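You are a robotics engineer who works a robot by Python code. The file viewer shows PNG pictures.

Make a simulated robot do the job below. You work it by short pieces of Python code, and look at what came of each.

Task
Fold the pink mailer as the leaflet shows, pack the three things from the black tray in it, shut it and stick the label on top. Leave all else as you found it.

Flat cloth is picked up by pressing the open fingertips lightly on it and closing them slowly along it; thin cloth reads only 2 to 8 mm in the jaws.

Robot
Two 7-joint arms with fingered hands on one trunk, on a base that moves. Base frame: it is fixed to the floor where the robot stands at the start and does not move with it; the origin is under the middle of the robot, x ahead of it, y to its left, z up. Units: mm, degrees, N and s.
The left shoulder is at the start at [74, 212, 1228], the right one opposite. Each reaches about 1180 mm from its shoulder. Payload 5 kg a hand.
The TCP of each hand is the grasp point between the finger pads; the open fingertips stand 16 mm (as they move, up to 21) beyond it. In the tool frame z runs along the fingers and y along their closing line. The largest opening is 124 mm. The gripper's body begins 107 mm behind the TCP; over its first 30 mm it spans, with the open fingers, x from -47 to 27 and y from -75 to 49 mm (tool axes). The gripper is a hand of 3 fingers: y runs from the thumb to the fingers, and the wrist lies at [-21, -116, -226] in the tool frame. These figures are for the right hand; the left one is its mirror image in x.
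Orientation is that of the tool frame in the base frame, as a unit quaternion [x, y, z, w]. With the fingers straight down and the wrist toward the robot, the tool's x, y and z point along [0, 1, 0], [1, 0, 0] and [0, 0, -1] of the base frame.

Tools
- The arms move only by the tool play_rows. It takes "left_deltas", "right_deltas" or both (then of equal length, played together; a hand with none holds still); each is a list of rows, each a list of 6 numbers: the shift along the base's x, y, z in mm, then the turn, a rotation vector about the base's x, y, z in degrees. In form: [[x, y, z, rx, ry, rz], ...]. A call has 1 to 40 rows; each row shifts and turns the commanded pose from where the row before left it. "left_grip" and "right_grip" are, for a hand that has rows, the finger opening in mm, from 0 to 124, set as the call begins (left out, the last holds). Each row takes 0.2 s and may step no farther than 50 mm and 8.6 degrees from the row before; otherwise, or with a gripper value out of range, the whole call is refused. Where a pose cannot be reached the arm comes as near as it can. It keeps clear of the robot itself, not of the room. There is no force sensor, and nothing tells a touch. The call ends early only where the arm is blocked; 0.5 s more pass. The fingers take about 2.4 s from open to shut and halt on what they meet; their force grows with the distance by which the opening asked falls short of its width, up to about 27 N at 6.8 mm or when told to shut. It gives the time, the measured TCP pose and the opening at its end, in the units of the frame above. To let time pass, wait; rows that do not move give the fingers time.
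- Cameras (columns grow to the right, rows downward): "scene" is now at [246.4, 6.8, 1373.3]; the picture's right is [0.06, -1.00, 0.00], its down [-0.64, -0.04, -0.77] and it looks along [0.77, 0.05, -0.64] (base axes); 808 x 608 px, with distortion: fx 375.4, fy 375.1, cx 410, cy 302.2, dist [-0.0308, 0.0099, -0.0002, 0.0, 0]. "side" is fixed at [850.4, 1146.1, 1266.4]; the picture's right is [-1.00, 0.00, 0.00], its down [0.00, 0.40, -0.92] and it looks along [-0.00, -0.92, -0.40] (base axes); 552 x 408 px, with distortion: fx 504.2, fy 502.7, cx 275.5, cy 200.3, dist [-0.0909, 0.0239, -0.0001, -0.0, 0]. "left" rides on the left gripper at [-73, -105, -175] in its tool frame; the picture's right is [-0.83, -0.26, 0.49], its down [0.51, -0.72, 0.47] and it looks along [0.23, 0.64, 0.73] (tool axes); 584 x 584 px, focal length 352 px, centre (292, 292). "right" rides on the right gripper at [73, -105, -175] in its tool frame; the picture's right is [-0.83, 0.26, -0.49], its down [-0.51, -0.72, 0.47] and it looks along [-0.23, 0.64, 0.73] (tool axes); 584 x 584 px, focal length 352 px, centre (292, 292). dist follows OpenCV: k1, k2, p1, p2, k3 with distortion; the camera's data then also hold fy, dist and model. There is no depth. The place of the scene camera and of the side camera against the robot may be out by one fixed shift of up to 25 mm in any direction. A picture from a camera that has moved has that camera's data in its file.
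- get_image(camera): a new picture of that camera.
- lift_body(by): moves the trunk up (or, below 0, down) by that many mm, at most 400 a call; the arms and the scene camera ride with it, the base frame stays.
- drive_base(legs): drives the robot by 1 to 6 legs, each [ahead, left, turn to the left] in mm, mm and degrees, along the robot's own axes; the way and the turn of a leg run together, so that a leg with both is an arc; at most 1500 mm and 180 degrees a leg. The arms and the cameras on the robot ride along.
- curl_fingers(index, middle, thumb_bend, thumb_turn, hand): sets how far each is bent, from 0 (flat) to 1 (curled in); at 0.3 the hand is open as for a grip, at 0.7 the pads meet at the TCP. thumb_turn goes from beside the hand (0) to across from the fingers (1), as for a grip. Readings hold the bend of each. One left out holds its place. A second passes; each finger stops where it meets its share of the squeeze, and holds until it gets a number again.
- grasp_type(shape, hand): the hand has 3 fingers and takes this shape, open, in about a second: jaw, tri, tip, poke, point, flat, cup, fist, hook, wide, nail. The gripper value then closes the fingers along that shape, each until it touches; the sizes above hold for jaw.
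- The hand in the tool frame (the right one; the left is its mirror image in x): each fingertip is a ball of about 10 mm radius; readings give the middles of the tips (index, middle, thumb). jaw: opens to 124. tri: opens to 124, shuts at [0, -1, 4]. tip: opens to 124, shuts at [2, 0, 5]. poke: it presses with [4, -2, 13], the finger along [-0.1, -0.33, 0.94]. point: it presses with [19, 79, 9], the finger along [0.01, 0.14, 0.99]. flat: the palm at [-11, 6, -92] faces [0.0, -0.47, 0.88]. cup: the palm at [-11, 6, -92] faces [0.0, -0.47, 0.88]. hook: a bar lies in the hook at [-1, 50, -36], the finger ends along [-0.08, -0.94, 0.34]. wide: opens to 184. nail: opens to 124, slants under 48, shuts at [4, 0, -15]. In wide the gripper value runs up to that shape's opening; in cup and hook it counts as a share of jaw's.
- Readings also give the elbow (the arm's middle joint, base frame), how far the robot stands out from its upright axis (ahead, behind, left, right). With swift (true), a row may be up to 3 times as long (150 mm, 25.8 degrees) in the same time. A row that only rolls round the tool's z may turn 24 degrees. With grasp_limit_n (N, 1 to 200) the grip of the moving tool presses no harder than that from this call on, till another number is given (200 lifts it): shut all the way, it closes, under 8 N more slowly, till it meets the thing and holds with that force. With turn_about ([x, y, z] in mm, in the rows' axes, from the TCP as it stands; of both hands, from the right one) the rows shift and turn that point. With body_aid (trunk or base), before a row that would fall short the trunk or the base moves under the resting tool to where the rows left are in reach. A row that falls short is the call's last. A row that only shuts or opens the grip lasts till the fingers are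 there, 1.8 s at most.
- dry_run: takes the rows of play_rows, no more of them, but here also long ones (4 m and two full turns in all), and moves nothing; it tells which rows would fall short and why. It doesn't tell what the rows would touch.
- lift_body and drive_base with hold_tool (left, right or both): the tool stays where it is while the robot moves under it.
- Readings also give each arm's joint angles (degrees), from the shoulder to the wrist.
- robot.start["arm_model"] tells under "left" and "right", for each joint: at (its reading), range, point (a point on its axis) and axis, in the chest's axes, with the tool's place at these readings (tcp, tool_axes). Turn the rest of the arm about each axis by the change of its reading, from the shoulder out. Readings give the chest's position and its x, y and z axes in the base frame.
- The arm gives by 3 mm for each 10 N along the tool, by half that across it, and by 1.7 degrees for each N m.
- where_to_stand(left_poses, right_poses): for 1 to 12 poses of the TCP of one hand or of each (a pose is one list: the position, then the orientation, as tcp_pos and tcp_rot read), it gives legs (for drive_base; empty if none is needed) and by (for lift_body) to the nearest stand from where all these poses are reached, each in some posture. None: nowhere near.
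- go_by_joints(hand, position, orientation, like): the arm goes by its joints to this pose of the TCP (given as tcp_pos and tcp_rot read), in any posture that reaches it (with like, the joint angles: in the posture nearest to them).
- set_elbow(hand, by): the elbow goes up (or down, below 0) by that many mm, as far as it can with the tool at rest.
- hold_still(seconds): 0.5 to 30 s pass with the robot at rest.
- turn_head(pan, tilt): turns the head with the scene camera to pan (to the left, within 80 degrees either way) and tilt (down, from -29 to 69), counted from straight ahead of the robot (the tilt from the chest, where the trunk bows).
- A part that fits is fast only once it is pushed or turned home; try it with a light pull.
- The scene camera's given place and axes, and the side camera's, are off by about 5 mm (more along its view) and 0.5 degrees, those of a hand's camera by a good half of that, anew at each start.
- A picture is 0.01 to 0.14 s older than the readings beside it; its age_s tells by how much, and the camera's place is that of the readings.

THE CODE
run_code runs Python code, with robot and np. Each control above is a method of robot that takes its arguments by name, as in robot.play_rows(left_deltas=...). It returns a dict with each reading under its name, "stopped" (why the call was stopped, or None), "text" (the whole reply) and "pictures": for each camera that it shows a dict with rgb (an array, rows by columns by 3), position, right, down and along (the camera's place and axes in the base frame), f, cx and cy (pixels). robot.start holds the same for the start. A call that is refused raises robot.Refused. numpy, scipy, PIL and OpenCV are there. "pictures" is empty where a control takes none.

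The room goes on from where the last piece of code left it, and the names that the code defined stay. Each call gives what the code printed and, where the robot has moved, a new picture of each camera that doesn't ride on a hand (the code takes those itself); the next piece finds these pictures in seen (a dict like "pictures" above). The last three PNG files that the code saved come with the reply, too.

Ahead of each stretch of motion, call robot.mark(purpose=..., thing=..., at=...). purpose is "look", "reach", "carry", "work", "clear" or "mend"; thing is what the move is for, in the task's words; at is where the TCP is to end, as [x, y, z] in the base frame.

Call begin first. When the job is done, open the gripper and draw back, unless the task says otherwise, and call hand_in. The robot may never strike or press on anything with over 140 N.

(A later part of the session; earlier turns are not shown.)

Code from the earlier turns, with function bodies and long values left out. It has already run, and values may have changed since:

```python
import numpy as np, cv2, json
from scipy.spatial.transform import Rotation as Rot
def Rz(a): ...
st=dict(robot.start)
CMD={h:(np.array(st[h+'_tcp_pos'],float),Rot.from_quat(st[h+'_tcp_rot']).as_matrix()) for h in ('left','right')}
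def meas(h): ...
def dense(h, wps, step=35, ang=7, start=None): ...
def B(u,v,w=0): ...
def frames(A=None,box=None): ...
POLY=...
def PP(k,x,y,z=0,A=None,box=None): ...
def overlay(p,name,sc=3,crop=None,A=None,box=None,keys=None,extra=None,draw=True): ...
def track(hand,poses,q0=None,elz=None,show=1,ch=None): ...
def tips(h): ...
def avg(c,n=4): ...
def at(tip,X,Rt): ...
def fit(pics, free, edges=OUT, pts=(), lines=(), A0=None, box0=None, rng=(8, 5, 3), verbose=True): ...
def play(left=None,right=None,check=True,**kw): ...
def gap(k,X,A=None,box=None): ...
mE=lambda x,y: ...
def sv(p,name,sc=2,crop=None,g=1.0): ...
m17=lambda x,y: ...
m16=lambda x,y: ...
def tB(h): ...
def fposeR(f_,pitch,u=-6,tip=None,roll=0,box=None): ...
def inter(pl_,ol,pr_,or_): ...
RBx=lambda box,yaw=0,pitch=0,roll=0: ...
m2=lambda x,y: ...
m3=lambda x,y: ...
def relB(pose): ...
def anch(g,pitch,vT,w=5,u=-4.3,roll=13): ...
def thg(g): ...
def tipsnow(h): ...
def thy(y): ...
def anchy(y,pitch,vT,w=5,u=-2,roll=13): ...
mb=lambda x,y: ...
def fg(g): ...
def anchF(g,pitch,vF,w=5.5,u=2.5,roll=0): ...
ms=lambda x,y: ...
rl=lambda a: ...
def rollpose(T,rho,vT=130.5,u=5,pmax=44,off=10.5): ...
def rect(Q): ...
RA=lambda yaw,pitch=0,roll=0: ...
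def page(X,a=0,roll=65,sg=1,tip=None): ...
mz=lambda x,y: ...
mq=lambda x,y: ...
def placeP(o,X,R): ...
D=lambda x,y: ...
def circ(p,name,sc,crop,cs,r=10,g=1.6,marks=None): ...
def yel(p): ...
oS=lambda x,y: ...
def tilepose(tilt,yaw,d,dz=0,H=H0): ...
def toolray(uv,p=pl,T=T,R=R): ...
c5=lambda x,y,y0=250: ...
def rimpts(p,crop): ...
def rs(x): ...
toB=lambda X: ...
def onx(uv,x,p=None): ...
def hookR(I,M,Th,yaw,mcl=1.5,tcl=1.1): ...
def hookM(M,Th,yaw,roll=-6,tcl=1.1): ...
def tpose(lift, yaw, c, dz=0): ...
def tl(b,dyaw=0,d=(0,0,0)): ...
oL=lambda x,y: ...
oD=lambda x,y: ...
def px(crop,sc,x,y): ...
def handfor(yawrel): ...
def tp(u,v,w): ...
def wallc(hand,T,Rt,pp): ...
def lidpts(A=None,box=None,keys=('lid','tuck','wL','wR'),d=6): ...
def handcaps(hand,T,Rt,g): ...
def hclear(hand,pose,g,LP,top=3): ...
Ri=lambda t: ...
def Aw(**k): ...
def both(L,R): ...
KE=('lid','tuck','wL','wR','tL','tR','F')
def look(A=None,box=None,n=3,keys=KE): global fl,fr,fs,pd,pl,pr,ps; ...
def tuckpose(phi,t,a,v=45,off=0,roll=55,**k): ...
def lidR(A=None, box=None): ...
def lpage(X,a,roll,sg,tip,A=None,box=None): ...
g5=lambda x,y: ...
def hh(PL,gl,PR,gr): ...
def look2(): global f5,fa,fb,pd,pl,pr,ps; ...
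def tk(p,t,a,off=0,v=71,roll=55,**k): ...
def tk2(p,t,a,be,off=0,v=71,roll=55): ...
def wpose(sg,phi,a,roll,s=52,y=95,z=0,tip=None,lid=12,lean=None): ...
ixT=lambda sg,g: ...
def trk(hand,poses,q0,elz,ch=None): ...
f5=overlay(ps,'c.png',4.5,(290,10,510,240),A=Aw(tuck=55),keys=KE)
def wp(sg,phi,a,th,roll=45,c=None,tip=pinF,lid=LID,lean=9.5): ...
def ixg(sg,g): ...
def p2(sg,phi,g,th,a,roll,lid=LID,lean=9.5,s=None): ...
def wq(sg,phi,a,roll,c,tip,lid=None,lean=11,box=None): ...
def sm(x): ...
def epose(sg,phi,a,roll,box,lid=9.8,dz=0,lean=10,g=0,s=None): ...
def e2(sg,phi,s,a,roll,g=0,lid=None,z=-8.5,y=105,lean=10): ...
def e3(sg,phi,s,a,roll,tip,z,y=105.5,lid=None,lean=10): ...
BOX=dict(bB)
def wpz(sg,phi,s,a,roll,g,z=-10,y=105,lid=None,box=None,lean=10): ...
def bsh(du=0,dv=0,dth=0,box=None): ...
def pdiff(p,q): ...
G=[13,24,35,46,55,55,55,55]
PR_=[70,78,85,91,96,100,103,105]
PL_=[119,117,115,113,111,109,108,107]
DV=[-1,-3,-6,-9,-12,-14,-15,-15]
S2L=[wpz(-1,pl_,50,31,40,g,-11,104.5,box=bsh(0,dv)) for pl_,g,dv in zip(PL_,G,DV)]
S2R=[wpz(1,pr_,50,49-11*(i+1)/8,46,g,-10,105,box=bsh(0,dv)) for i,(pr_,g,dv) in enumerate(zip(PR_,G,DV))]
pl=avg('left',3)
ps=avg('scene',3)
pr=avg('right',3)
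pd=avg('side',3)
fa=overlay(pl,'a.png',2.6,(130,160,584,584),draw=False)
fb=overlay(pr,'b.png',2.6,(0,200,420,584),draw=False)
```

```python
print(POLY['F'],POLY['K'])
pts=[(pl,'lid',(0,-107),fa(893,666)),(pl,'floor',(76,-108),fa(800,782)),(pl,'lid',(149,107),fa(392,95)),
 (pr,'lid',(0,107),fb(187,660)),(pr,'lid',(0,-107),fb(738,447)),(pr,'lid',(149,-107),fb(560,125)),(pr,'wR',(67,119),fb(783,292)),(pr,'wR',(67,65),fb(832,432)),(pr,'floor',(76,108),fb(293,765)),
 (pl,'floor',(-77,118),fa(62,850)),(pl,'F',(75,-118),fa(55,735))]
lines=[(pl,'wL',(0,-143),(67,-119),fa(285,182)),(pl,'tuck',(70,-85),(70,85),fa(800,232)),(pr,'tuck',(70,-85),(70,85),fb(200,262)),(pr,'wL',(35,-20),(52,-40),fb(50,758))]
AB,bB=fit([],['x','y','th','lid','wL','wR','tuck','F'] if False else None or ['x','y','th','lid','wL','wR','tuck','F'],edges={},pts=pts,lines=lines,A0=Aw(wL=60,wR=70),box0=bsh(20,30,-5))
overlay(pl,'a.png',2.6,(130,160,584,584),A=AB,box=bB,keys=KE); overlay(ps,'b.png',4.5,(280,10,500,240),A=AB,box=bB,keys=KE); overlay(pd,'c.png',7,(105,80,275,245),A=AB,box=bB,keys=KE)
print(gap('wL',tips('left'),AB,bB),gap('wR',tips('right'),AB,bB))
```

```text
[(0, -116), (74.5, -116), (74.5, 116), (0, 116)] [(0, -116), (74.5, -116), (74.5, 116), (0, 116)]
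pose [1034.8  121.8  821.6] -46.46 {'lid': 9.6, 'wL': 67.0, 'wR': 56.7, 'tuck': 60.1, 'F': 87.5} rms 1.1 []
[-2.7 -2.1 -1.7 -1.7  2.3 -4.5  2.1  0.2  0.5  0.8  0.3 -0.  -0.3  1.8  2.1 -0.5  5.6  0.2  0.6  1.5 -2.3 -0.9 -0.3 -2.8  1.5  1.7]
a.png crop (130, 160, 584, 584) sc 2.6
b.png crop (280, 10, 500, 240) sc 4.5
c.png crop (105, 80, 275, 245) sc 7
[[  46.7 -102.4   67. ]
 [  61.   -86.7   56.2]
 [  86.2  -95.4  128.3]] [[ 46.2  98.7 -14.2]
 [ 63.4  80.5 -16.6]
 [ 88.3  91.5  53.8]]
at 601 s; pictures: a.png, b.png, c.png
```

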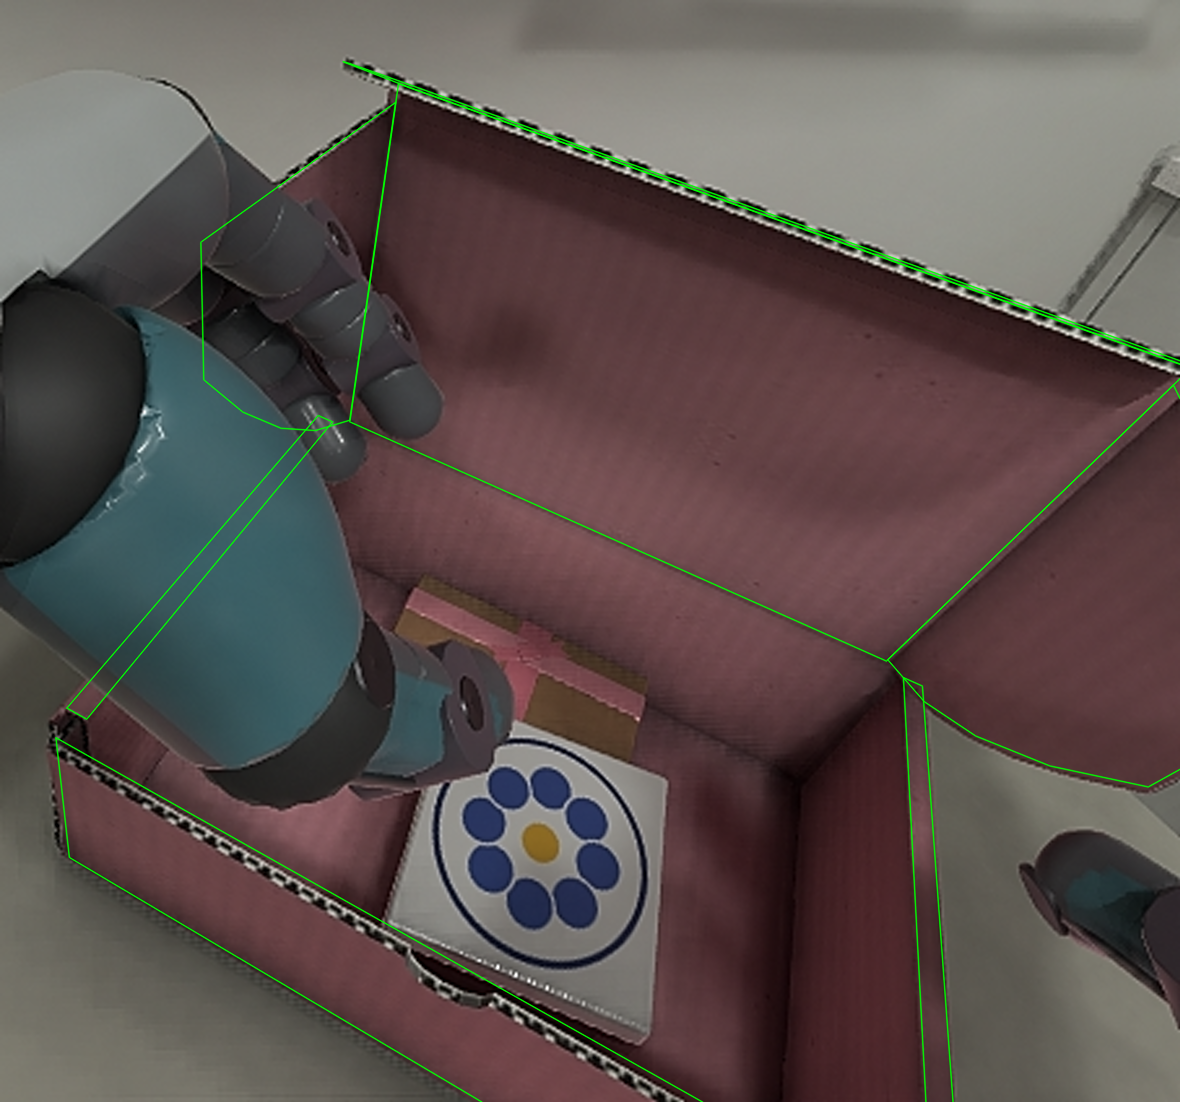

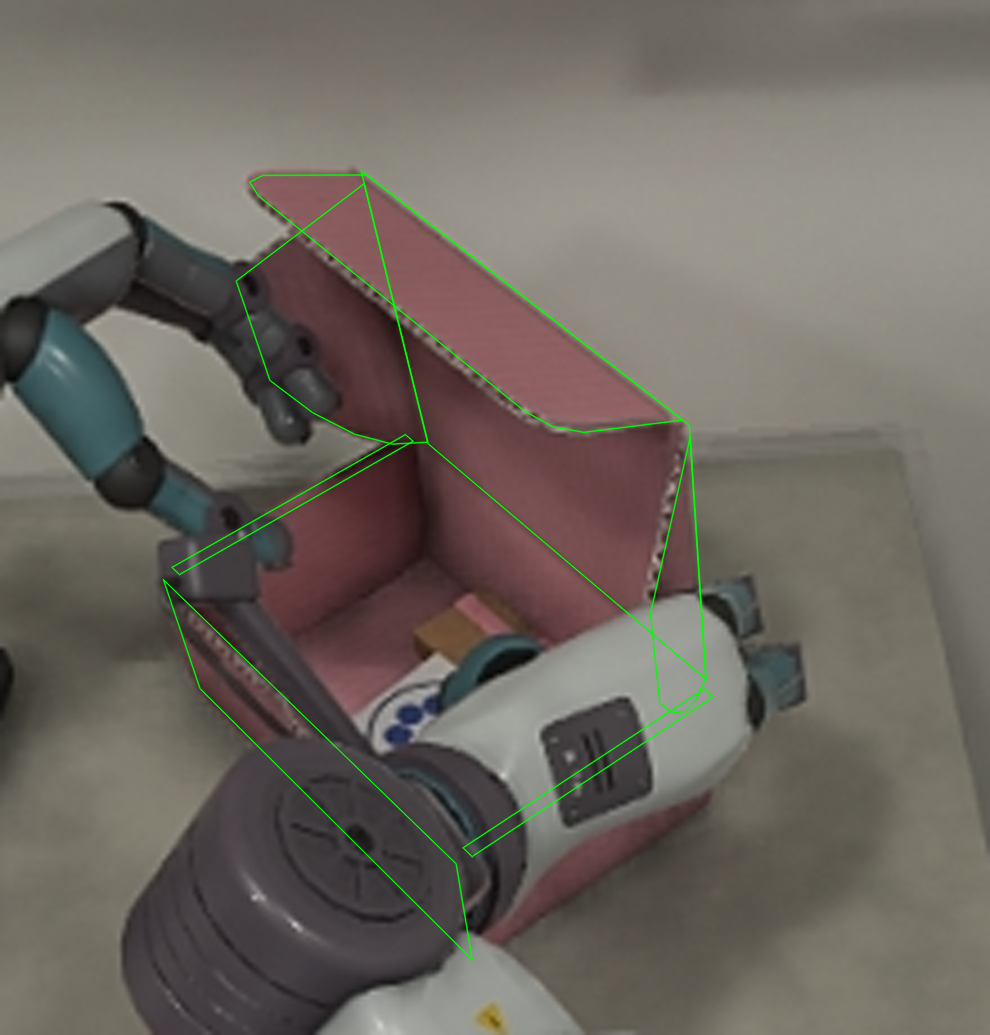

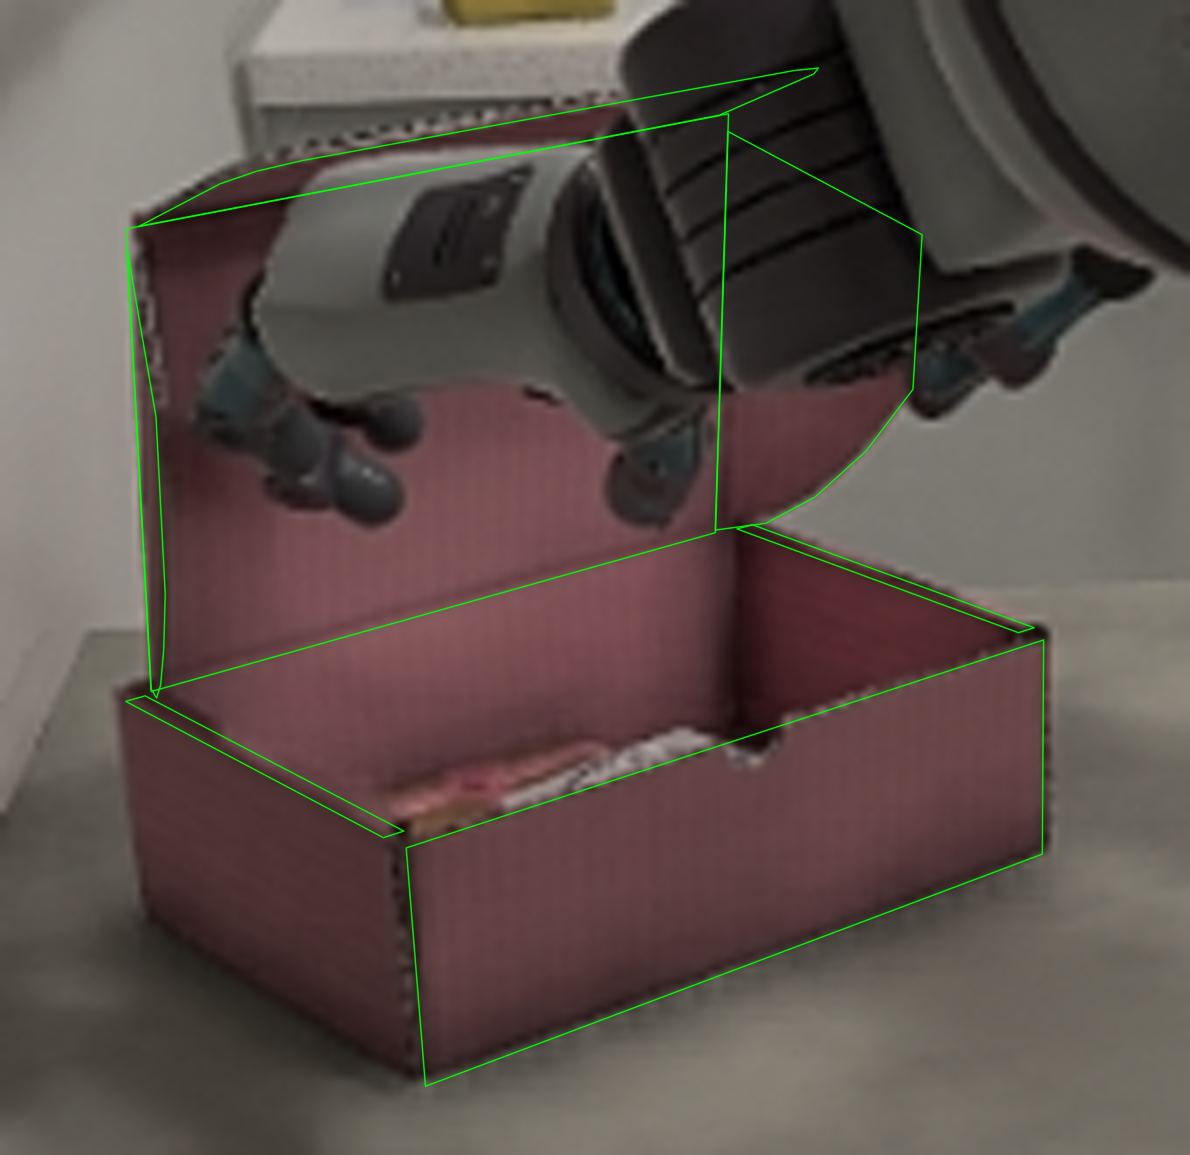

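```python
BOX=dict(bB);BOX['C']=bB['C'].copy();ANG=dict(AB)
print([j['range'] for j in robot.start['arm_model']['left']['joints']] if 'joints' in robot.start['arm_model']['left'] else robot.start['arm_model']['left'])
def cdir(hand,Rt,k,A,box=None):
    n=frames(A,box)[k][:3,2]; c=Rt.T@n; return np.array([-c[1],c[2],abs(c[0])]).round(2)
for hand,sg,k,aa,rr in (('left',-1,'wL',(41,50,58),(25,40)),('right',1,'wR',(35,43,50),(35,46))):
  for a in aa:
    for roll in rr:
      for lean in (10,-5):
        S=[(ANG[k],9.6),(85,9.6),(100,9.6),(100,22),(100,34),(100,46)]
        P=[wpz(sg,ph,48,a,roll,55,-10,102,lid=l,lean=lean) for ph,l in S]
        P0=dense(hand,[P[0]],start=meas(hand))
        o=trk(hand,P0+P,st[hand+'_joint angles'],None)[len(P0):]
        LP=lidpts(Aw(wL=100,wR=100,lid=46))
        print(hand,a,roll,lean,'c',cdir(hand,P[2][1],k,Aw(**{k:100})),[x[0].round(0).astype(int).tolist() for x in (o[0],o[-1])],round(max(x[1] for x in o),1),o[0][3],o[-1][3],[x for x in hclear(hand,P[-1],55,LP,8) if x[1][:2]!='ix' and x[1][:3]!='mid'][:1])
```

```text
{'at': [41.16, 41.85, -3.07, 143.56, 37.86, -106.79, 35.84], 'range': [[-66.0, 170.0], [-23.0, 147.0], [-147.0, 147.0], [2.0, 144.0], [-164.0, 164.0], [-115.0, 115.0], [-172.0, 172.0]], 'point': [[20.0, 127.9, 0.0], [20.0, 211.7, 0.0], [90.3, 307.5, -80.5], [282.4, 529.5, -245.7], [324.6, 463.4, -122.8], [344.4, 295.1, 125.1], [394.3, 295.1, 101.9]], 'axis': [[0.0, -1.0, 0.0], [0.7529, 0.0, 0.6581], [-0.4902, -0.6672, 0.5608], [0.3981, -0.7438, -0.5369], [-0.0662, 0.5604, -0.8255], [-0.2473, -0.8108, -0.5306], [-0.9063, -0.0001, 0.4225]], 'slides': [False, False, False, False, False, False, False], 'tcp': [552.6, 273.7, -19.6], 'tool_axes': [[-0.0002, 1.0, -0.0002], [0.8829, 0.0002, 0.4695], [0.4695, -0.0001, -0.8829]]}
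left 41 25 10 c [0.5 0.4 0.8] [[106, 43, -132, 84, -31, 1, 172], [101, 48, -131, 90, -37, -3, 172]] 0.0 {'shelf': (49, 'bulb')} {'leaf': (96, 'bulb'), 'shelf': (111, 'bulb')} [(14.0, 'th1', 'tuck')]
left 41 25 -5 c [0.5 0.3 0.8] [[115, 32, -147, 79, -20, 11, 172], [112, 37, -147, 86, -25, 5, 172]] 36.6 {'shelf': (-2, 'bulb')} {'shelf': (49, 'bulb')} [(-0.3, 'th2', 'tuck')]
left 41 40 10 c [0.5 0.6 0.7] [[87, 49, -107, 78, -14, 14, 149], [87, 52, -114, 82, 22, 13, 112]] 0.0 {'leaf': (105, 'bulb'), 'shelf': (92, 'bulb')} {'leaf': (56, 'bulb')} [(24.7, 'th1', 'tuck')]
left 41 40 -5 c [0.5 0.5 0.7] [[107, 41, -133, 78, -21, 15, 172], [107, 42, -142, 84, 16, 10, 134]] 0.0 {'shelf': (18, 'bulb')} {'shelf': (69, 'bulb')} [(7.3, 'th1', 'tuck')]
left 50 25 10 c [0.6 0.3 0.7] [[98, 47, -119, 89, 44, -13, 96], [99, 49, -128, 94, 3, -13, 136]] 0.0 {'shelf': (74, 'bulb')} {'leaf': (83, 'bulb')} [(8.3, 'th1', 'tuck')]
left 50 25 -5 c [0.7 0.3 0.7] [[107, 41, -126, 86, 75, -25, 71], [109, 42, -136, 93, 55, -19, 93]] 0.0 {'shelf': (27, 'bulb')} {'shelf': (73, 'bulb')} [(-4.4, 'th2', 'tuck')]
left 50 40 10 c [0.6 0.5 0.6] [[89, 50, -111, 84, -12, 2, 154], [77, 55, -101, 88, -23, 0, 156]] 0.0 {'leaf': (95, 'bulb'), 'shelf': (103, 'bulb')} {'leaf': (24, 'bulb')} [(20.2, 'th1', 'tuck')]
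left 50 40 -5 c [0.7 0.5 0.6] [[113, 37, -144, 84, -9, 3, 172], [108, 43, -141, 90, -16, -2, 172]] 0.0 {'shelf': (28, 'bulb')} {'shelf': (86, 'bulb')} [(2.4, 'th1', 'tuck')]
left 58 25 10 c [0.7 0.3 0.6] [[94, 48, -112, 92, 34, -23, 108], [96, 50, -123, 97, 11, -22, 133]] 0.0 {'leaf': (117, 'bulb'), 'shelf': (89, 'bulb')} {'leaf': (70, 'bulb')} [(0.5, 'th1', 'tuck')]
left 58 25 -5 c [0.8 0.2 0.6] [[98, 44, -111, 89, 59, -38, 83], [100, 47, -122, 96, 47, -33, 98]] 0.0 {'shelf': (44, 'wrist')} {'leaf': (118, 'bulb'), 'shelf': (96, 'bulb')} [(-10.2, 'th2', 'tuck')]
left 58 40 10 c [0.7 0.4 0.5] [[89, 50, -110, 89, 4, -9, 142], [85, 54, -113, 93, -29, -12, 172]] 0.0 {'leaf': (84, 'bulb'), 'shelf': (116, 'bulb')} {'leaf': (27, 'bulb')} [(14.7, 'th1', 'tuck')]
left 58 40 -5 c [0.8 0.4 0.5] [[100, 46, -120, 89, 59, -18, 94], [102, 48, -130, 94, 28, -15, 126]] 0.0 {'shelf': (61, 'bulb')} {'leaf': (99, 'bulb'), 'shelf': (111, 'bulb')} [(-3.7, 'th1', 'tuck')]
right 35 35 10 c [0.4 0.5 0.7] [[28, -2, -44, 105, -50, -108, 115], [30, -3, -53, 96, -47, -111, 126]] 0.0 {'leaf': (74, 'wrist'), 'disp': (69, 'bulb')} {'leaf': (7, 'wrist'), 'disp': (35, 'bulb')} [(23.6, 'th1', 'tuck')]
right 35 35 -5 c [0.4 0.5 0.8] [[30, -4, -38, 107, -37, -115, 111], [31, -4, -47, 100, -33, -114, 124]] 0.0 {'disp': (108, 'bulb')} {'leaf': (53, 'wrist'), 'disp': (70, 'bulb')} [(8.0, 'th1', 'tuck')]
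right 35 46 10 c [0.4 0.7 0.6] [[25, 1, -47, 106, -54, -101, 124], [27, 0, -55, 96, -53, -104, 135]] 0.0 {'leaf': (70, 'wrist'), 'disp': (52, 'bulb')} {'leaf': (10, 'wrist'), 'disp': (12, 'bulb')} [(32.5, 'th1', 'tuck')]
right 35 46 -5 c [0.4 0.6 0.7] [[27, -1, -41, 110, -40, -107, 120], [28, -1, -50, 102, -38, -107, 132]] 0.0 {'leaf': (112, 'wrist'), 'disp': (89, 'bulb')} {'leaf': (33, 'wrist'), 'disp': (49, 'bulb')} [(14.9, 'th1', 'tuck')]
right 43 35 10 c [0.5 0.5 0.7] [[30, -4, -44, 100, -52, -113, 120], [32, -6, -52, 91, -48, -115, 132]] 0.0 {'leaf': (64, 'wrist'), 'disp': (69, 'bulb')} {'leaf': (6, 'wrist'), 'disp': (39, 'bulb')} [(20.3, 'th1', 'tuck')]
right 43 35 -5 c [0.6 0.5 0.7] [[29, -11, -33, 103, -46, -115, 112], [29, -11, -41, 95, -43, -114, 123]] 0.0 {'disp': (90, 'fore')} {'leaf': (51, 'wrist'), 'disp': (66, 'fore')} [(4.7, 'th1', 'tuck')]
right 43 46 10 c [0.5 0.6 0.6] [[27, -1, -47, 101, -56, -107, 129], [30, -3, -56, 91, -53, -110, 141]] 0.0 {'leaf': (49, 'wrist'), 'disp': (47, 'bulb')} {'leaf': (3, 'wrist'), 'disp': (16, 'bulb')} [(28.7, 'th1', 'tuck')]
right 43 46 -5 c [0.6 0.6 0.6] [[29, -3, -42, 105, -43, -112, 125], [31, -4, -50, 96, -39, -113, 138]] 0.0 {'leaf': (95, 'wrist'), 'disp': (87, 'bulb')} {'leaf': (19, 'wrist'), 'disp': (52, 'bulb')} [(10.0, 'th1', 'tuck')]
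right 50 35 10 c [0.6 0.4 0.6] [[30, -8, -42, 96, -57, -115, 124], [30, -11, -47, 86, -55, -115, 134]] 0.0 {'leaf': (64, 'wrist'), 'disp': (70, 'bulb')} {'leaf': (19, 'wrist'), 'disp': (40, 'bulb')} [(15.9, 'th1', 'tuck')]
right 50 35 -5 c [0.7 0.4 0.7] [[29, -16, -30, 98, -54, -115, 113], [28, -17, -36, 90, -51, -114, 125]] 0.0 {'leaf': (100, 'bulb'), 'disp': (71, 'upper')} {'leaf': (49, 'fore'), 'disp': (58, 'fore')} [(-0.3, 'th1', 'tuck')]
right 50 46 10 c [0.6 0.6 0.5] [[30, -4, -47, 96, -58, -111, 134], [32, -6, -56, 86, -53, -115, 146]] 0.0 {'leaf': (41, 'wrist'), 'disp': (47, 'bulb')} {'leaf': (12, 'wrist'), 'disp': (20, 'bulb')} [(25.5, 'th1', 'tuck')]
right 50 46 -5 c [0.7 0.5 0.6] [[30, -7, -40, 100, -48, -115, 127], [30, -9, -46, 92, -46, -115, 138]] 0.0 {'leaf': (90, 'wrist'), 'disp': (85, 'bulb')} {'leaf': (22, 'wrist'), 'disp': (55, 'bulb')} [(6.5, 'th1', 'tuck')]
at 601 s; pictures: none, as the robot has not moved
```

```python
print(toB(tips('left')[0]),toB(tips('left')[1]),toB(tips('left')[2]))
aL,rL,lL=44,38,10; aR,rR,lR=37,42,3
def WLp(ph,z=-10,s=48,y=100,lid=None,box=None): return wpz(-1,ph,s,aL,rL,55,z,y,lid=lid,box=box,lean=lL)
def WRp(ph,z=-10,s=48,y=100,lid=None,box=None): return wpz(1,ph,s,aR,rR,55,z,y,lid=lid,box=box,lean=lR)
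Rl=WLp(67)[1]; ixL=ixg(-1,55)
print(toB(PP('wL',67,-100,0)),toB(PP('wL',48,-100,-10)))
def ipose(u,v,w,R_): return at(ixL,B(u,v,w),R_)
Rm=Rot.from_rotvec(Rot.from_matrix(Rl@CMD['left'][1].T).as_rotvec()*.5).as_matrix()@CMD['left'][1]
WPl=[ipose(-22,88,166,Rm),ipose(-34,125,163,Rl),ipose(-24,155,162,Rl),ipose(4,153,163,Rl),WLp(67,-15)]
PL=dense('left',[(p,R_,16) for p,R_ in WPl])
LP=lidpts(d=4)
for p in [CMD['left']]+PL: print(toB(p[0]+p[1]@ixL).round(0),hclear('left',p,55,LP))
o=track('left',PL,show=3)
PRr=dense('right',[WRp(57,-14)+(8,)],ang=3)
for p in [CMD['right']]+PRr: print(toB(p[0]+p[1]@ixg(1,55)).round(0),hclear('right',p,55,LP))
o=track('right',PRr,show=3)
```

```text
[ -4.3  63.6 166. ] [-10.9  79.1 149.2] [-63.   22.6 150.5]
[  3.5 133.2 164.7] [ 24.7 135.  167.7]
[ -2.  65. 167.] [(11.6, 'mid1', 'wL'), (12.6, 'mid2', 'wL'), (22.4, 'ix1', 'wL')]
[-12.  76. 167.] [(16.5, 'mid1', 'wL'), (17.5, 'mid2', 'wL'), (20.5, 'ix1', 'wL')]
[-22.  88. 166.] [(23.2, 'ix1', 'wL'), (23.5, 'ix2', 'wL'), (27.2, 'mid1', 'wL')]
[-26. 100. 165.] [(23.2, 'ix2', 'wL'), (25.7, 'ix1', 'wL'), (27.4, 'ix3', 'wL')]
[-30. 113. 164.] [(25.4, 'ix2', 'wL'), (26.7, 'ix3', 'wL'), (31.9, 'ix1', 'wL')]
[-34. 125. 163.] [(26.9, 'ix3', 'wL'), (29.8, 'ix2', 'wL'), (38.9, 'mid3', 'wL')]
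[-29. 140. 162.] [(21.7, 'ix3', 'wL'), (30.0, 'ix2', 'wL'), (38.1, 'mid3', 'wL')]
[-24. 155. 162.] [(23.6, 'ix3', 'wL'), (35.6, 'ix2', 'wL'), (42.1, 'mid3', 'wL')]
[-10. 154. 162.] [(13.2, 'ix3', 'wL'), (26.7, 'ix2', 'wL'), (31.8, 'mid3', 'wL')]
[  4. 153. 163.] [(8.0, 'ix3', 'wL'), (21.4, 'ix2', 'wL'), (24.0, 'mid3', 'wL')]
[ 15. 146. 166.] [(4.9, 'ix3', 'wL'), (15.0, 'ix2', 'wL'), (15.0, 'mid3', 'wL')]
[ 27. 140. 168.] [(3.3, 'ix3', 'wL'), (10.9, 'mid3', 'wL'), (13.0, 'ix2', 'wL')]
0 [1046.  196.  981.] [  90.   54. -112.   91.   -8.    5.  142.] 0.0 [ 605.  600. 1318.] {'leaf': (73, 'bulb')}
3 [1059.  232.  979.] [  90.   55. -112.   89.   -8.    7.  143.] 0.0 [ 598.  606. 1321.] {'leaf': (76, 'bulb')}
6 [1094.  257.  977.] [  89.   53. -111.   81.   -7.   11.  143.] 0.0 [ 612.  595. 1316.] {'leaf': (91, 'bulb'), 'shelf': (104, 'bulb')}
9 [1115.  222.  980.] [  90.   49. -112.   80.   -8.   10.  146.] 0.0 [ 637.  572. 1318.] {'leaf': (108, 'bulb'), 'shelf': (90, 'bulb')}
10 [1118.  209.  983.] [  91.   48. -113.   80.   -8.    9.  146.] 0.0 [ 643.  566. 1320.] {'leaf': (112, 'bulb'), 'shelf': (86, 'bulb')}
[  29. -139.  168.] [(-4.2, 'ix3', 'wR'), (3.4, 'mid3', 'wR'), (7.6, 'ix2', 'wR')]
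[  30. -140.  168.] [(-2.9, 'ix3', 'wR'), (4.3, 'mid3', 'wR'), (8.6, 'ix2', 'wR')]
[  31. -142.  168.] [(-1.6, 'ix3', 'wR'), (5.1, 'mid3', 'wR'), (9.6, 'ix2', 'wR')]
[  31. -143.  168.] [(-0.4, 'ix3', 'wR'), (5.9, 'mid3', 'wR'), (10.6, 'ix2', 'wR')]
[  32. -144.  168.] [(0.8, 'ix3', 'wR'), (6.6, 'mid3', 'wR'), (11.6, 'ix2', 'wR')]
[  32. -145.  169.] [(2.0, 'ix3', 'wR'), (7.3, 'mid3', 'wR'), (12.6, 'ix2', 'wR')]
0 [937.  37. 982.] [ 24.   2. -45. 109. -51. -98. 121.] 0.0 [ 460. -186.  921.] {'leaf': (86, 'wrist'), 'disp': (60, 'bulb')}
3 [938.  35. 986.] [  26.   -1.  -43.  107.  -48. -104.  120.] 0.0 [ 478. -161.  928.] {'leaf': (85, 'wrist'), 'disp': (69, 'bulb')}
4 [938.  35. 987.] [  26.   -2.  -42.  107.  -48. -107.  119.] 0.0 [ 483. -153.  931.] {'leaf': (87, 'wrist'), 'disp': (73, 'bulb')}
at 601 s; pictures: none, as the robot has not moved
```

```python
WPl=[ipose(-17,88,166,Rm),ipose(-24,125,163,Rl),ipose(-15,151,162,Rl),ipose(8,151,163,Rl),WLp(67,-13,s=46)]
PL=dense('left',[(p,R_,20) for p,R_ in WPl])
print([hclear('left',p,55,LP)[0][0] for p in PL])
PRr=dense('right',[WRp(57,-12,s=46)+(8,)],ang=1.6)
robot.mark(purpose='mend',thing='left lid wing of the pink mailer',at=[float(x) for x in PL[-1][0]])
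r=play(left=PL,right=PRr)
print(np.array(st['left_fingertips']),np.array(st['right_fingertips']))
print(gap('wL',tips('left')),gap('wR',tips('right')))
look2(); overlay(pl,'a.png',2.6,(130,160,584,584),keys=KE); overlay(pr,'b.png',2.6,(0,200,420,584),keys=KE); overlay(ps,'c.png',4.5,(280,10,500,240),keys=KE)
```

```text
[14.1, 19.1, 16.7, 17.3, 12.2, 14.2, 7.5, 6.5, 3.9, 1.4]
left tcp [1114.7  206.1  981. ] err [-1.9 -0.7 -1.8] [-0.1  0.1 -0.1] grip 54.0 elbow [645.2, 564.1, 1320.9] q [91.2, 48.1, -113.3, 80.3, -4.9, 8.3, 143.9]
right tcp [941.2  33.3 985.9] err [ 0.5 -2.9 -0.9] [-0.   0.1  0.1] grip 55.3 elbow [489.0, -159.6, 935.8] q [27.6, -1.0, -43.0, 106.3, -46.3, -107.3, 120.2]
[[ -9.   36.5   5.4]
 [ 15.4  37.5   5.6]
 [ -0.2 -37.7   3.5]] [[  8.   36.7   5. ]
 [-16.5  36.6   5.1]
 [ -1.1 -37.3   4.4]]
[[ 45.9 -98.4  -9.7]
 [ 62.6 -82.8 -18.2]
 [ 82.2 -92.7  55.4]] [[ 45.5  98.6 -13.7]
 [ 63.9  83.2 -18.9]
 [ 77.5  98.7  53.7]]
a.png crop (160, 200, 584, 584) sc 2.6
c.png crop (290, 10, 510, 240) sc 4.5
b.png crop (100, 200, 584, 584) sc 2.2
a.png crop (130, 160, 584, 584) sc 2.6
b.png crop (0, 200, 420, 584) sc 2.6
c.png crop (280, 10, 500, 240) sc 4.5
at 604 s; pictures: scene, side, a.png, b.png, c.png
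```

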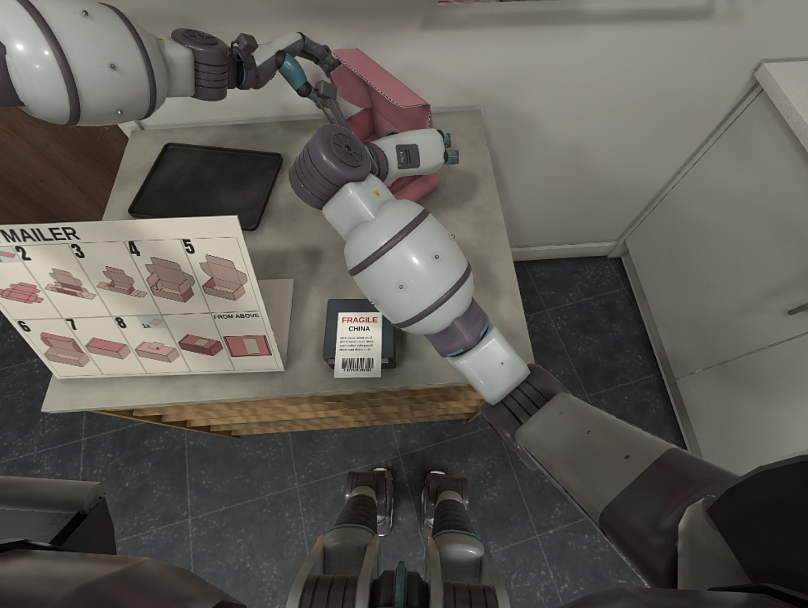

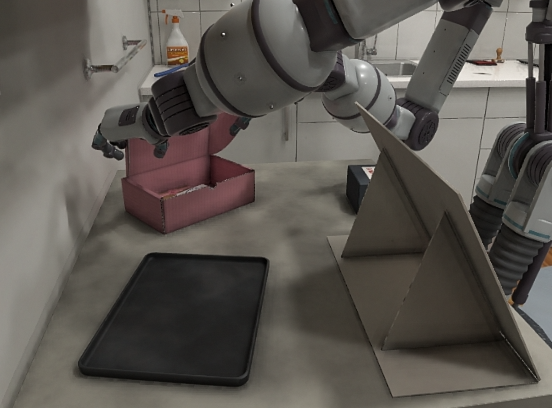

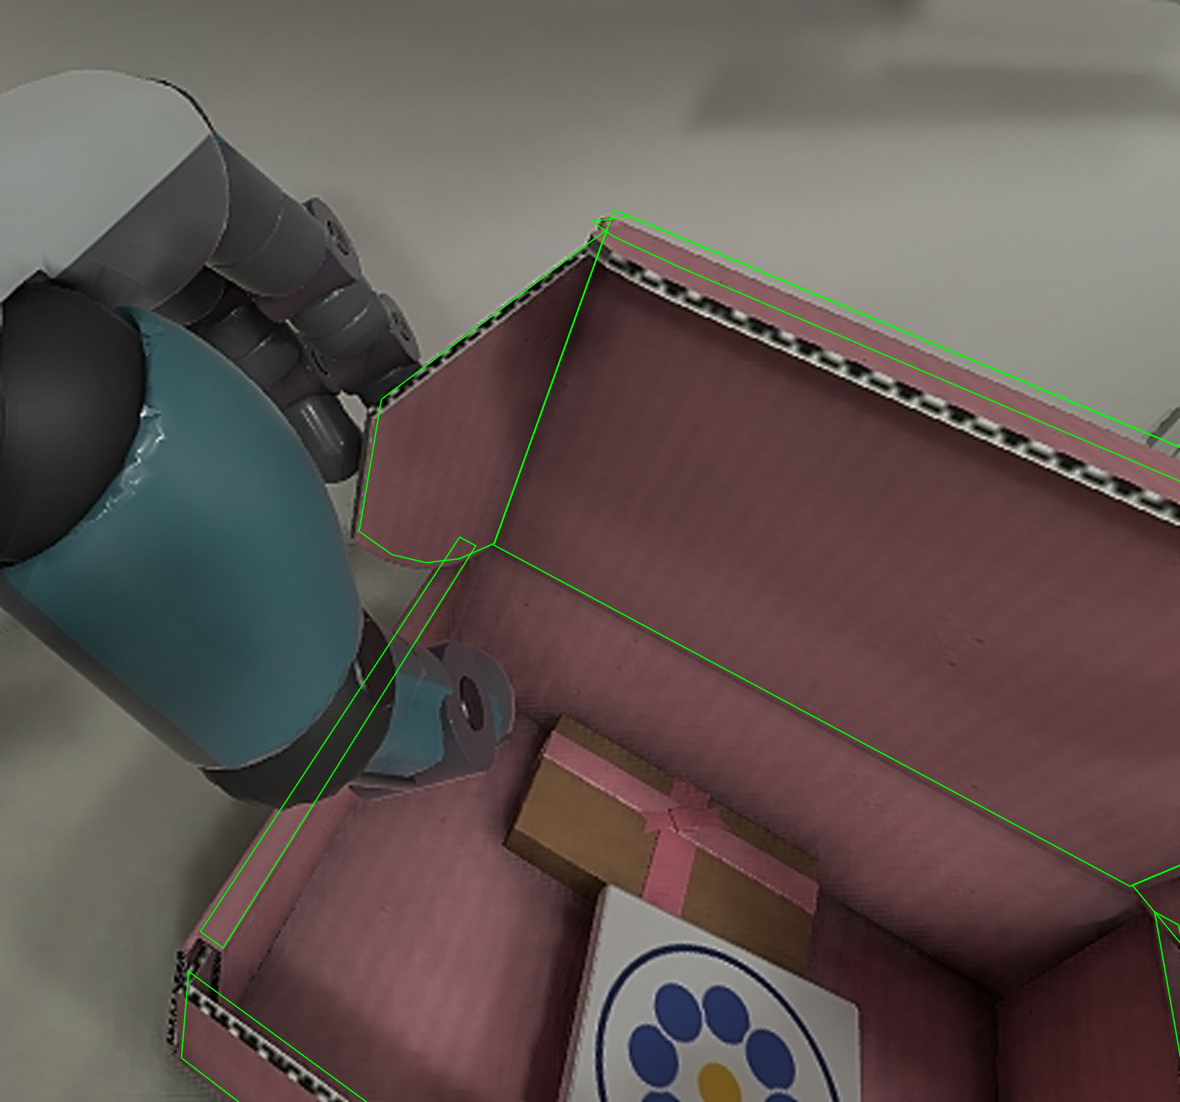

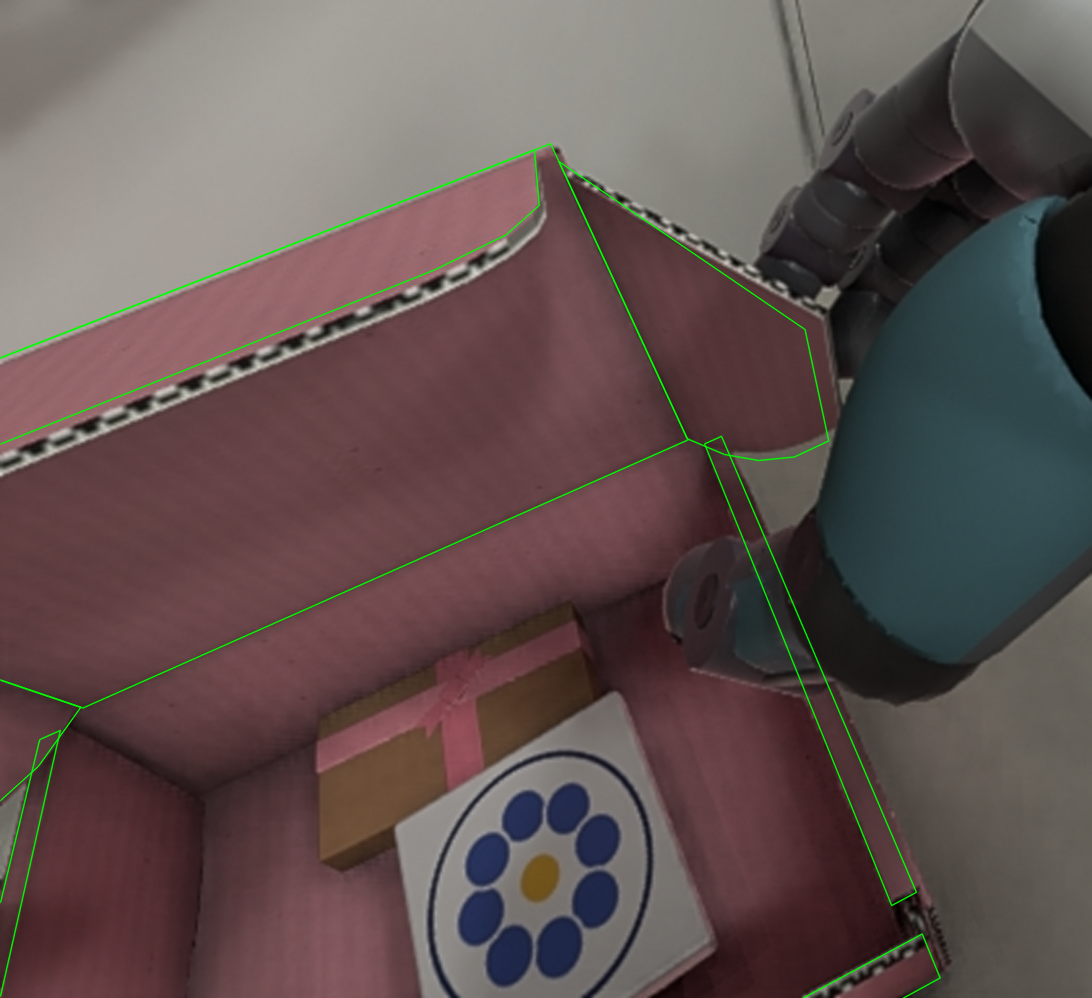

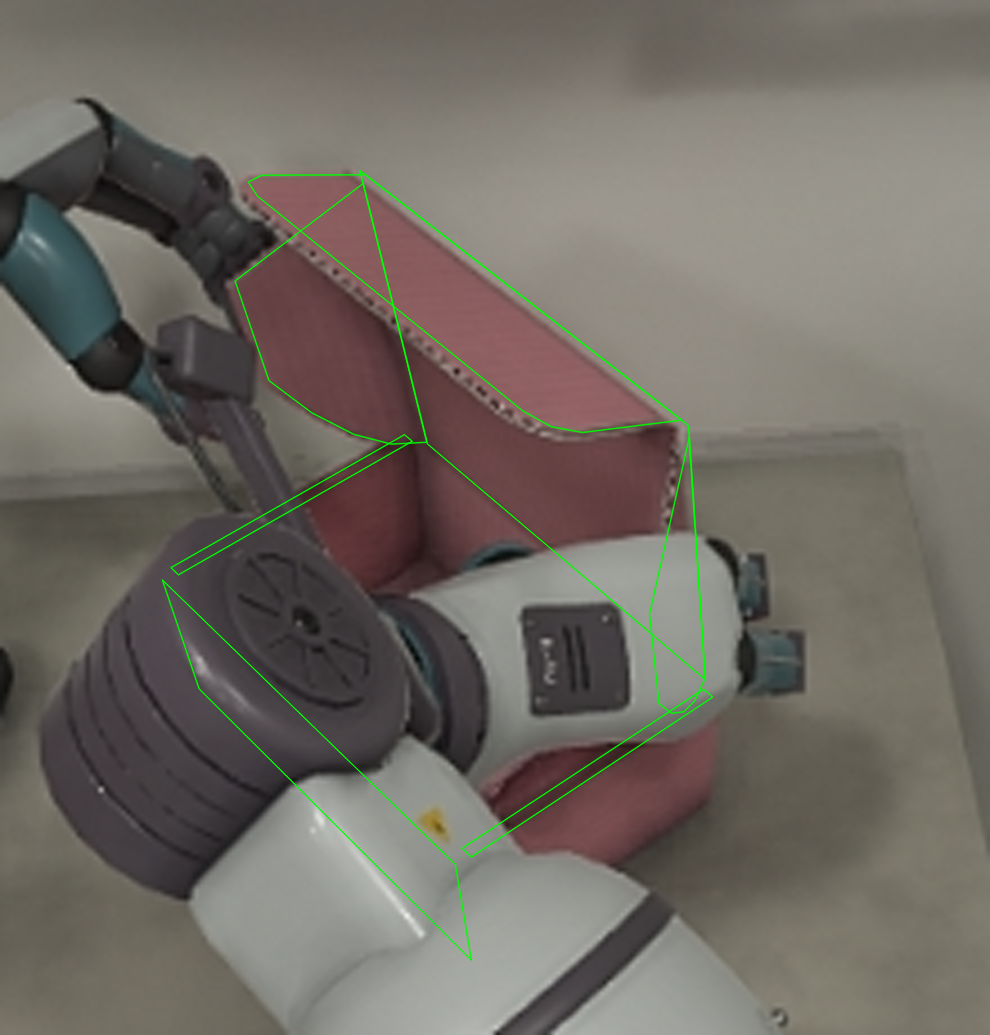

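```python
ANG['wR']=50; ANG['wL']=65
def seq(keys,n):
    out=[]
    for (k0,k1),m in zip(zip(keys[:-1],keys[1:]),n):
        for i in range(1,m+1): out.append(np.array(k0,float)+(np.array(k1,float)-np.array(k0,float))*i/m)
    return out
def mk(Q,s=47,y=100,b0=None):
    L=[WLp(q[0],-11,s=s,y=y,lid=q[2],box=bsh(q[3],q[4],box=b0)) for q in Q]; R=[WRp(q[1],-9,s=s,y=y,lid=q[2],box=bsh(q[3],q[4],box=b0)) for q in Q]; return L,R
for DU,DVv,DU2 in ((0,-45,30),(15,-50,45),(25,-55,55)):
    Q=seq([(65,52,9.6,0,0),(80,66,9.6,0,0),(85,68,9.6,DU,DVv),(103,97,9.6,DU,DVv),(103,97,46,DU2,DVv)],[2,3,2,4])
    L,R=mk(Q); oL=trk('left',L,st['left_joint angles'],None); oR=trk('right',R,st['right_joint angles'],None)
    print(DU,DVv)
    for i in (4,6,8,10): print('  ',Q[i].round(0),oL[i][0].round(0),oL[i][3],oR[i][0].round(0),oR[i][3],hh(L[i],55,R[i],55))
bx=bsh(Q[-1][3],Q[-1][4]); A_=Aw(wL=103,wR=97,lid=46); LP2=lidpts(A_,bx,keys=('tuck','tL','tR','F'),d=4)
print(hclear('left',L[-1],55,LP2),hclear('right',R[-1],55,LP2))
```

```text
0 -45
   [ 85.  68.  10.   0. -45.] [  92.   50. -115.   90.   -4.    1.  143.] {'leaf': (88, 'bulb'), 'shelf': (115, 'bulb')} [  25.    2.  -44.  112.  -47. -109.  120.] {'leaf': (97, 'wrist'), 'disp': (78, 'bulb')} (124, 'cam', 'cam')
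   [103.  97.  10.   0. -45.] [  92.   51. -115.   93.   -4.   -1.  143.] {'leaf': (82, 'bulb')} [  27.   -0.  -45.  108.  -47. -109.  121.] {'leaf': (78, 'wrist'), 'disp': (72, 'bulb')} (87, 'cam', 'cam')
   [103.  97.  28.  15. -45.] [  88.   52. -112.   92.  -12.   -1.  148.] {'leaf': (60, 'bulb')} [  26.    1.  -47.  107.  -46. -109.  124.] {'leaf': (64, 'wrist'), 'disp': (59, 'bulb')} (87, 'cam', 'cam')
   [103.  97.  46.  30. -45.] [  82.   51. -107.   89.  -16.   -0.  149.] {'leaf': (38, 'bulb')} [  25.    2.  -48.  104.  -45. -107.  128.] {'leaf': (62, 'wrist'), 'disp': (43, 'bulb')} (87, 'cam', 'cam')
15 -50
   [ 85.  68.  10.  15. -50.] [  92.   49. -115.   90.   -6.   -0.  146.] {'leaf': (93, 'bulb'), 'shelf': (110, 'bulb')} [  24.    2.  -42.  112.  -47. -108.  118.] {'leaf': (111, 'wrist'), 'disp': (82, 'bulb')} (124, 'cam', 'cam')
   [103.  97.  10.  15. -50.] [  93.   49. -115.   92.   -7.   -2.  146.] {'leaf': (87, 'bulb'), 'shelf': (117, 'bulb')} [  26.    0.  -43.  109.  -46. -108.  120.] {'leaf': (93, 'wrist'), 'disp': (75, 'bulb')} (87, 'cam', 'cam')
   [103.  97.  28.  30. -50.] [  89.   50. -113.   91.  -19.   -2.  156.] {'leaf': (66, 'bulb')} [  26.    1.  -45.  107.  -46. -107.  123.] {'leaf': (79, 'wrist'), 'disp': (62, 'bulb')} (87, 'cam', 'cam')
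   [103.  97.  46.  45. -50.] [  83.   49. -108.   89.  -30.   -1.  164.] {'leaf': (45, 'bulb')} [  25.    2.  -46.  105.  -45. -106.  127.] {'leaf': (77, 'wrist'), 'disp': (46, 'bulb')} (87, 'cam', 'cam')
25 -55
   [ 85.  68.  10.  25. -55.] [  93.   48. -115.   89.   -6.   -1.  147.] {'leaf': (95, 'bulb'), 'shelf': (107, 'bulb')} [  24.    2.  -41.  112.  -46. -106.  118.] {'disp': (85, 'bulb')} (124, 'cam', 'cam')
   [103.  97.  10.  25. -55.] [  93.   48. -116.   92.   -7.   -3.  147.] {'leaf': (89, 'bulb'), 'shelf': (114, 'bulb')} [  26.    1.  -42.  109.  -46. -107.  119.] {'leaf': (104, 'wrist'), 'disp': (78, 'bulb')} (87, 'cam', 'cam')
   [103.  97.  28.  40. -55.] [  89.   49. -114.   91.  -23.   -3.  161.] {'leaf': (70, 'bulb')} [  25.    1.  -44.  108.  -46. -106.  122.] {'leaf': (90, 'wrist'), 'disp': (64, 'bulb')} (87, 'cam', 'cam')
   [103.  97.  46.  55. -55.] [  84.   48. -110.   89.  -37.   -2.  172.] {'leaf': (50, 'bulb')} [  24.    2.  -45.  105.  -45. -105.  126.] {'leaf': (88, 'wrist'), 'disp': (49, 'bulb')} (87, 'cam', 'cam')
[(7.8, 'mid3', 'tL'), (11.9, 'th3', 'F'), (21.1, 'th1', 'tuck')] [(9.2, 'mid3', 'tR'), (17.6, 'th1', 'tuck'), (18.9, 'th3', 'F')]
at 604 s; pictures: none, as the robot has not moved
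```

```python
def mk(Q,s=47,y=100,b0=None):
    L=[wpz(-1,q[0],s,q[5],q[6],55,-11,y,lid=q[2],box=bsh(q[3],q[4],box=b0),lean=lL) for q in Q]; R=[WRp(q[1],-9,s=s,y=y,lid=q[2],box=bsh(q[3],q[4],box=b0)) for q in Q]; return L,R
Q=seq([(66,55,9.6,0,0,44,38),(79,66,9.6,0,-2,43,38.5),(85,70,9.6,10,-48,40,40),(97,88,9.6,10,-48,40,40)],[3,7,6])
L,R=mk(Q); track('left',L,show=5); track('right',R,show=5)
robot.mark(purpose='work',thing='lid wings of the pink mailer',at=[float(x) for x in R[-1][0]])
r=play(left=L,right=R)
print(np.array(st['left_fingertips']),np.array(st['right_fingertips']))
bx=bsh(10,-48); A_=Aw(wL=97,wR=88)
print(gap('wL',tips('left'),A_,bx),gap('wR',tips('right'),A_,bx))
def look3(A,bx,draw=True):
    global pl,pr,ps,pd,fa,fb,f5
    pl=avg('left',3); ps=avg('scene',3); pr=avg('right',3); pd=avg('side',3)
    fa=overlay(pl,'a.png',2.6,(130,160,584,584),A=A,box=bx,keys=KE,draw=draw); fb=overlay(pr,'b.png',2.6,(0,160,454,584),A=A,box=bx,keys=KE,draw=draw); f5=overlay(ps,'c.png',4.5,(280,10,500,240),A=A,box=bx,keys=KE,draw=draw)
look3(A_,bx)
```

```text
0 [1111.  206.  982.] [  91.   48. -113.   81.   -5.    8.  144.] 0.0 [ 641.  568. 1321.] {'leaf': (109, 'bulb'), 'shelf': (89, 'bulb')}
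5 [1090.  187.  981.] [  90.   49. -112.   84.   -5.    8.  142.] 0.0 [ 635.  573. 1317.] {'leaf': (98, 'bulb'), 'shelf': (101, 'bulb')}
10 [1071.  164.  981.] [  90.   49. -111.   87.   -5.    7.  142.] 0.0 [ 633.  574. 1313.] {'leaf': (89, 'bulb'), 'shelf': (111, 'bulb')}
15 [1064.  160.  981.] [  90.   50. -111.   88.   -5.    6.  141.] 0.0 [ 631.  576. 1313.] {'leaf': (85, 'bulb'), 'shelf': (115, 'bulb')}
0 [940.  40. 986.] [  28.   -1.  -43.  106.  -46. -108.  120.] 0.0 [ 492. -156.  934.] {'leaf': (83, 'wrist'), 'disp': (73, 'bulb')}
5 [929.  30. 986.] [  27.   -0.  -43.  108.  -47. -108.  120.] 0.0 [ 483. -165.  930.] {'leaf': (88, 'wrist'), 'disp': (75, 'bulb')}
10 [915.  12. 985.] [  25.    2.  -43.  111.  -47. -108.  119.] 0.0 [ 470. -180.  924.] {'leaf': (102, 'wrist'), 'disp': (79, 'bulb')}
15 [921.  23. 985.] [  26.    1.  -44.  110.  -47. -108.  120.] 0.0 [ 476. -172.  927.] {'leaf': (92, 'wrist'), 'disp': (75, 'bulb')}
left tcp [1062.6  161.3  979.5] err [-1.7  1.7 -1.2] [-0.3  0.2  0.1] grip 53.2 elbow [628.9, 576.5, 1312.4] q [89.1, 49.9, -111.2, 88.2, -4.9, 5.7, 141.0]
right tcp [920.8  21.3 984.1] err [ 0.2 -1.9 -0.6] [-0.1 -0.1 -0.2] grip 55.3 elbow [472.1, -171.7, 930.1] q [25.1, 0.4, -43.1, 109.6, -47.1, -107.8, 119.6]
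[[ -8.8  37.1   5.7]
 [ 15.4  37.5   5.6]
 [ -0.2 -37.7   3.5]] [[  8.8  38.1   4.5]
 [-16.5  36.6   5.1]
 [ -1.1 -37.3   4.4]]
[[ 49.5 -98.9 -10.5]
 [ 58.8 -83.  -26.1]
 [116.3 -93.2  23.8]] [[ 45.1  99.9 -10.7]
 [ 59.4  83.7 -24. ]
 [108.6  99.   31.2]]
a.png crop (130, 160, 584, 584) sc 2.6
b.png crop (0, 160, 454, 584) sc 2.6
c.png crop (280, 10, 500, 240) sc 4.5
at 607 s; pictures: scene, side, a.png, b.png, c.png
```

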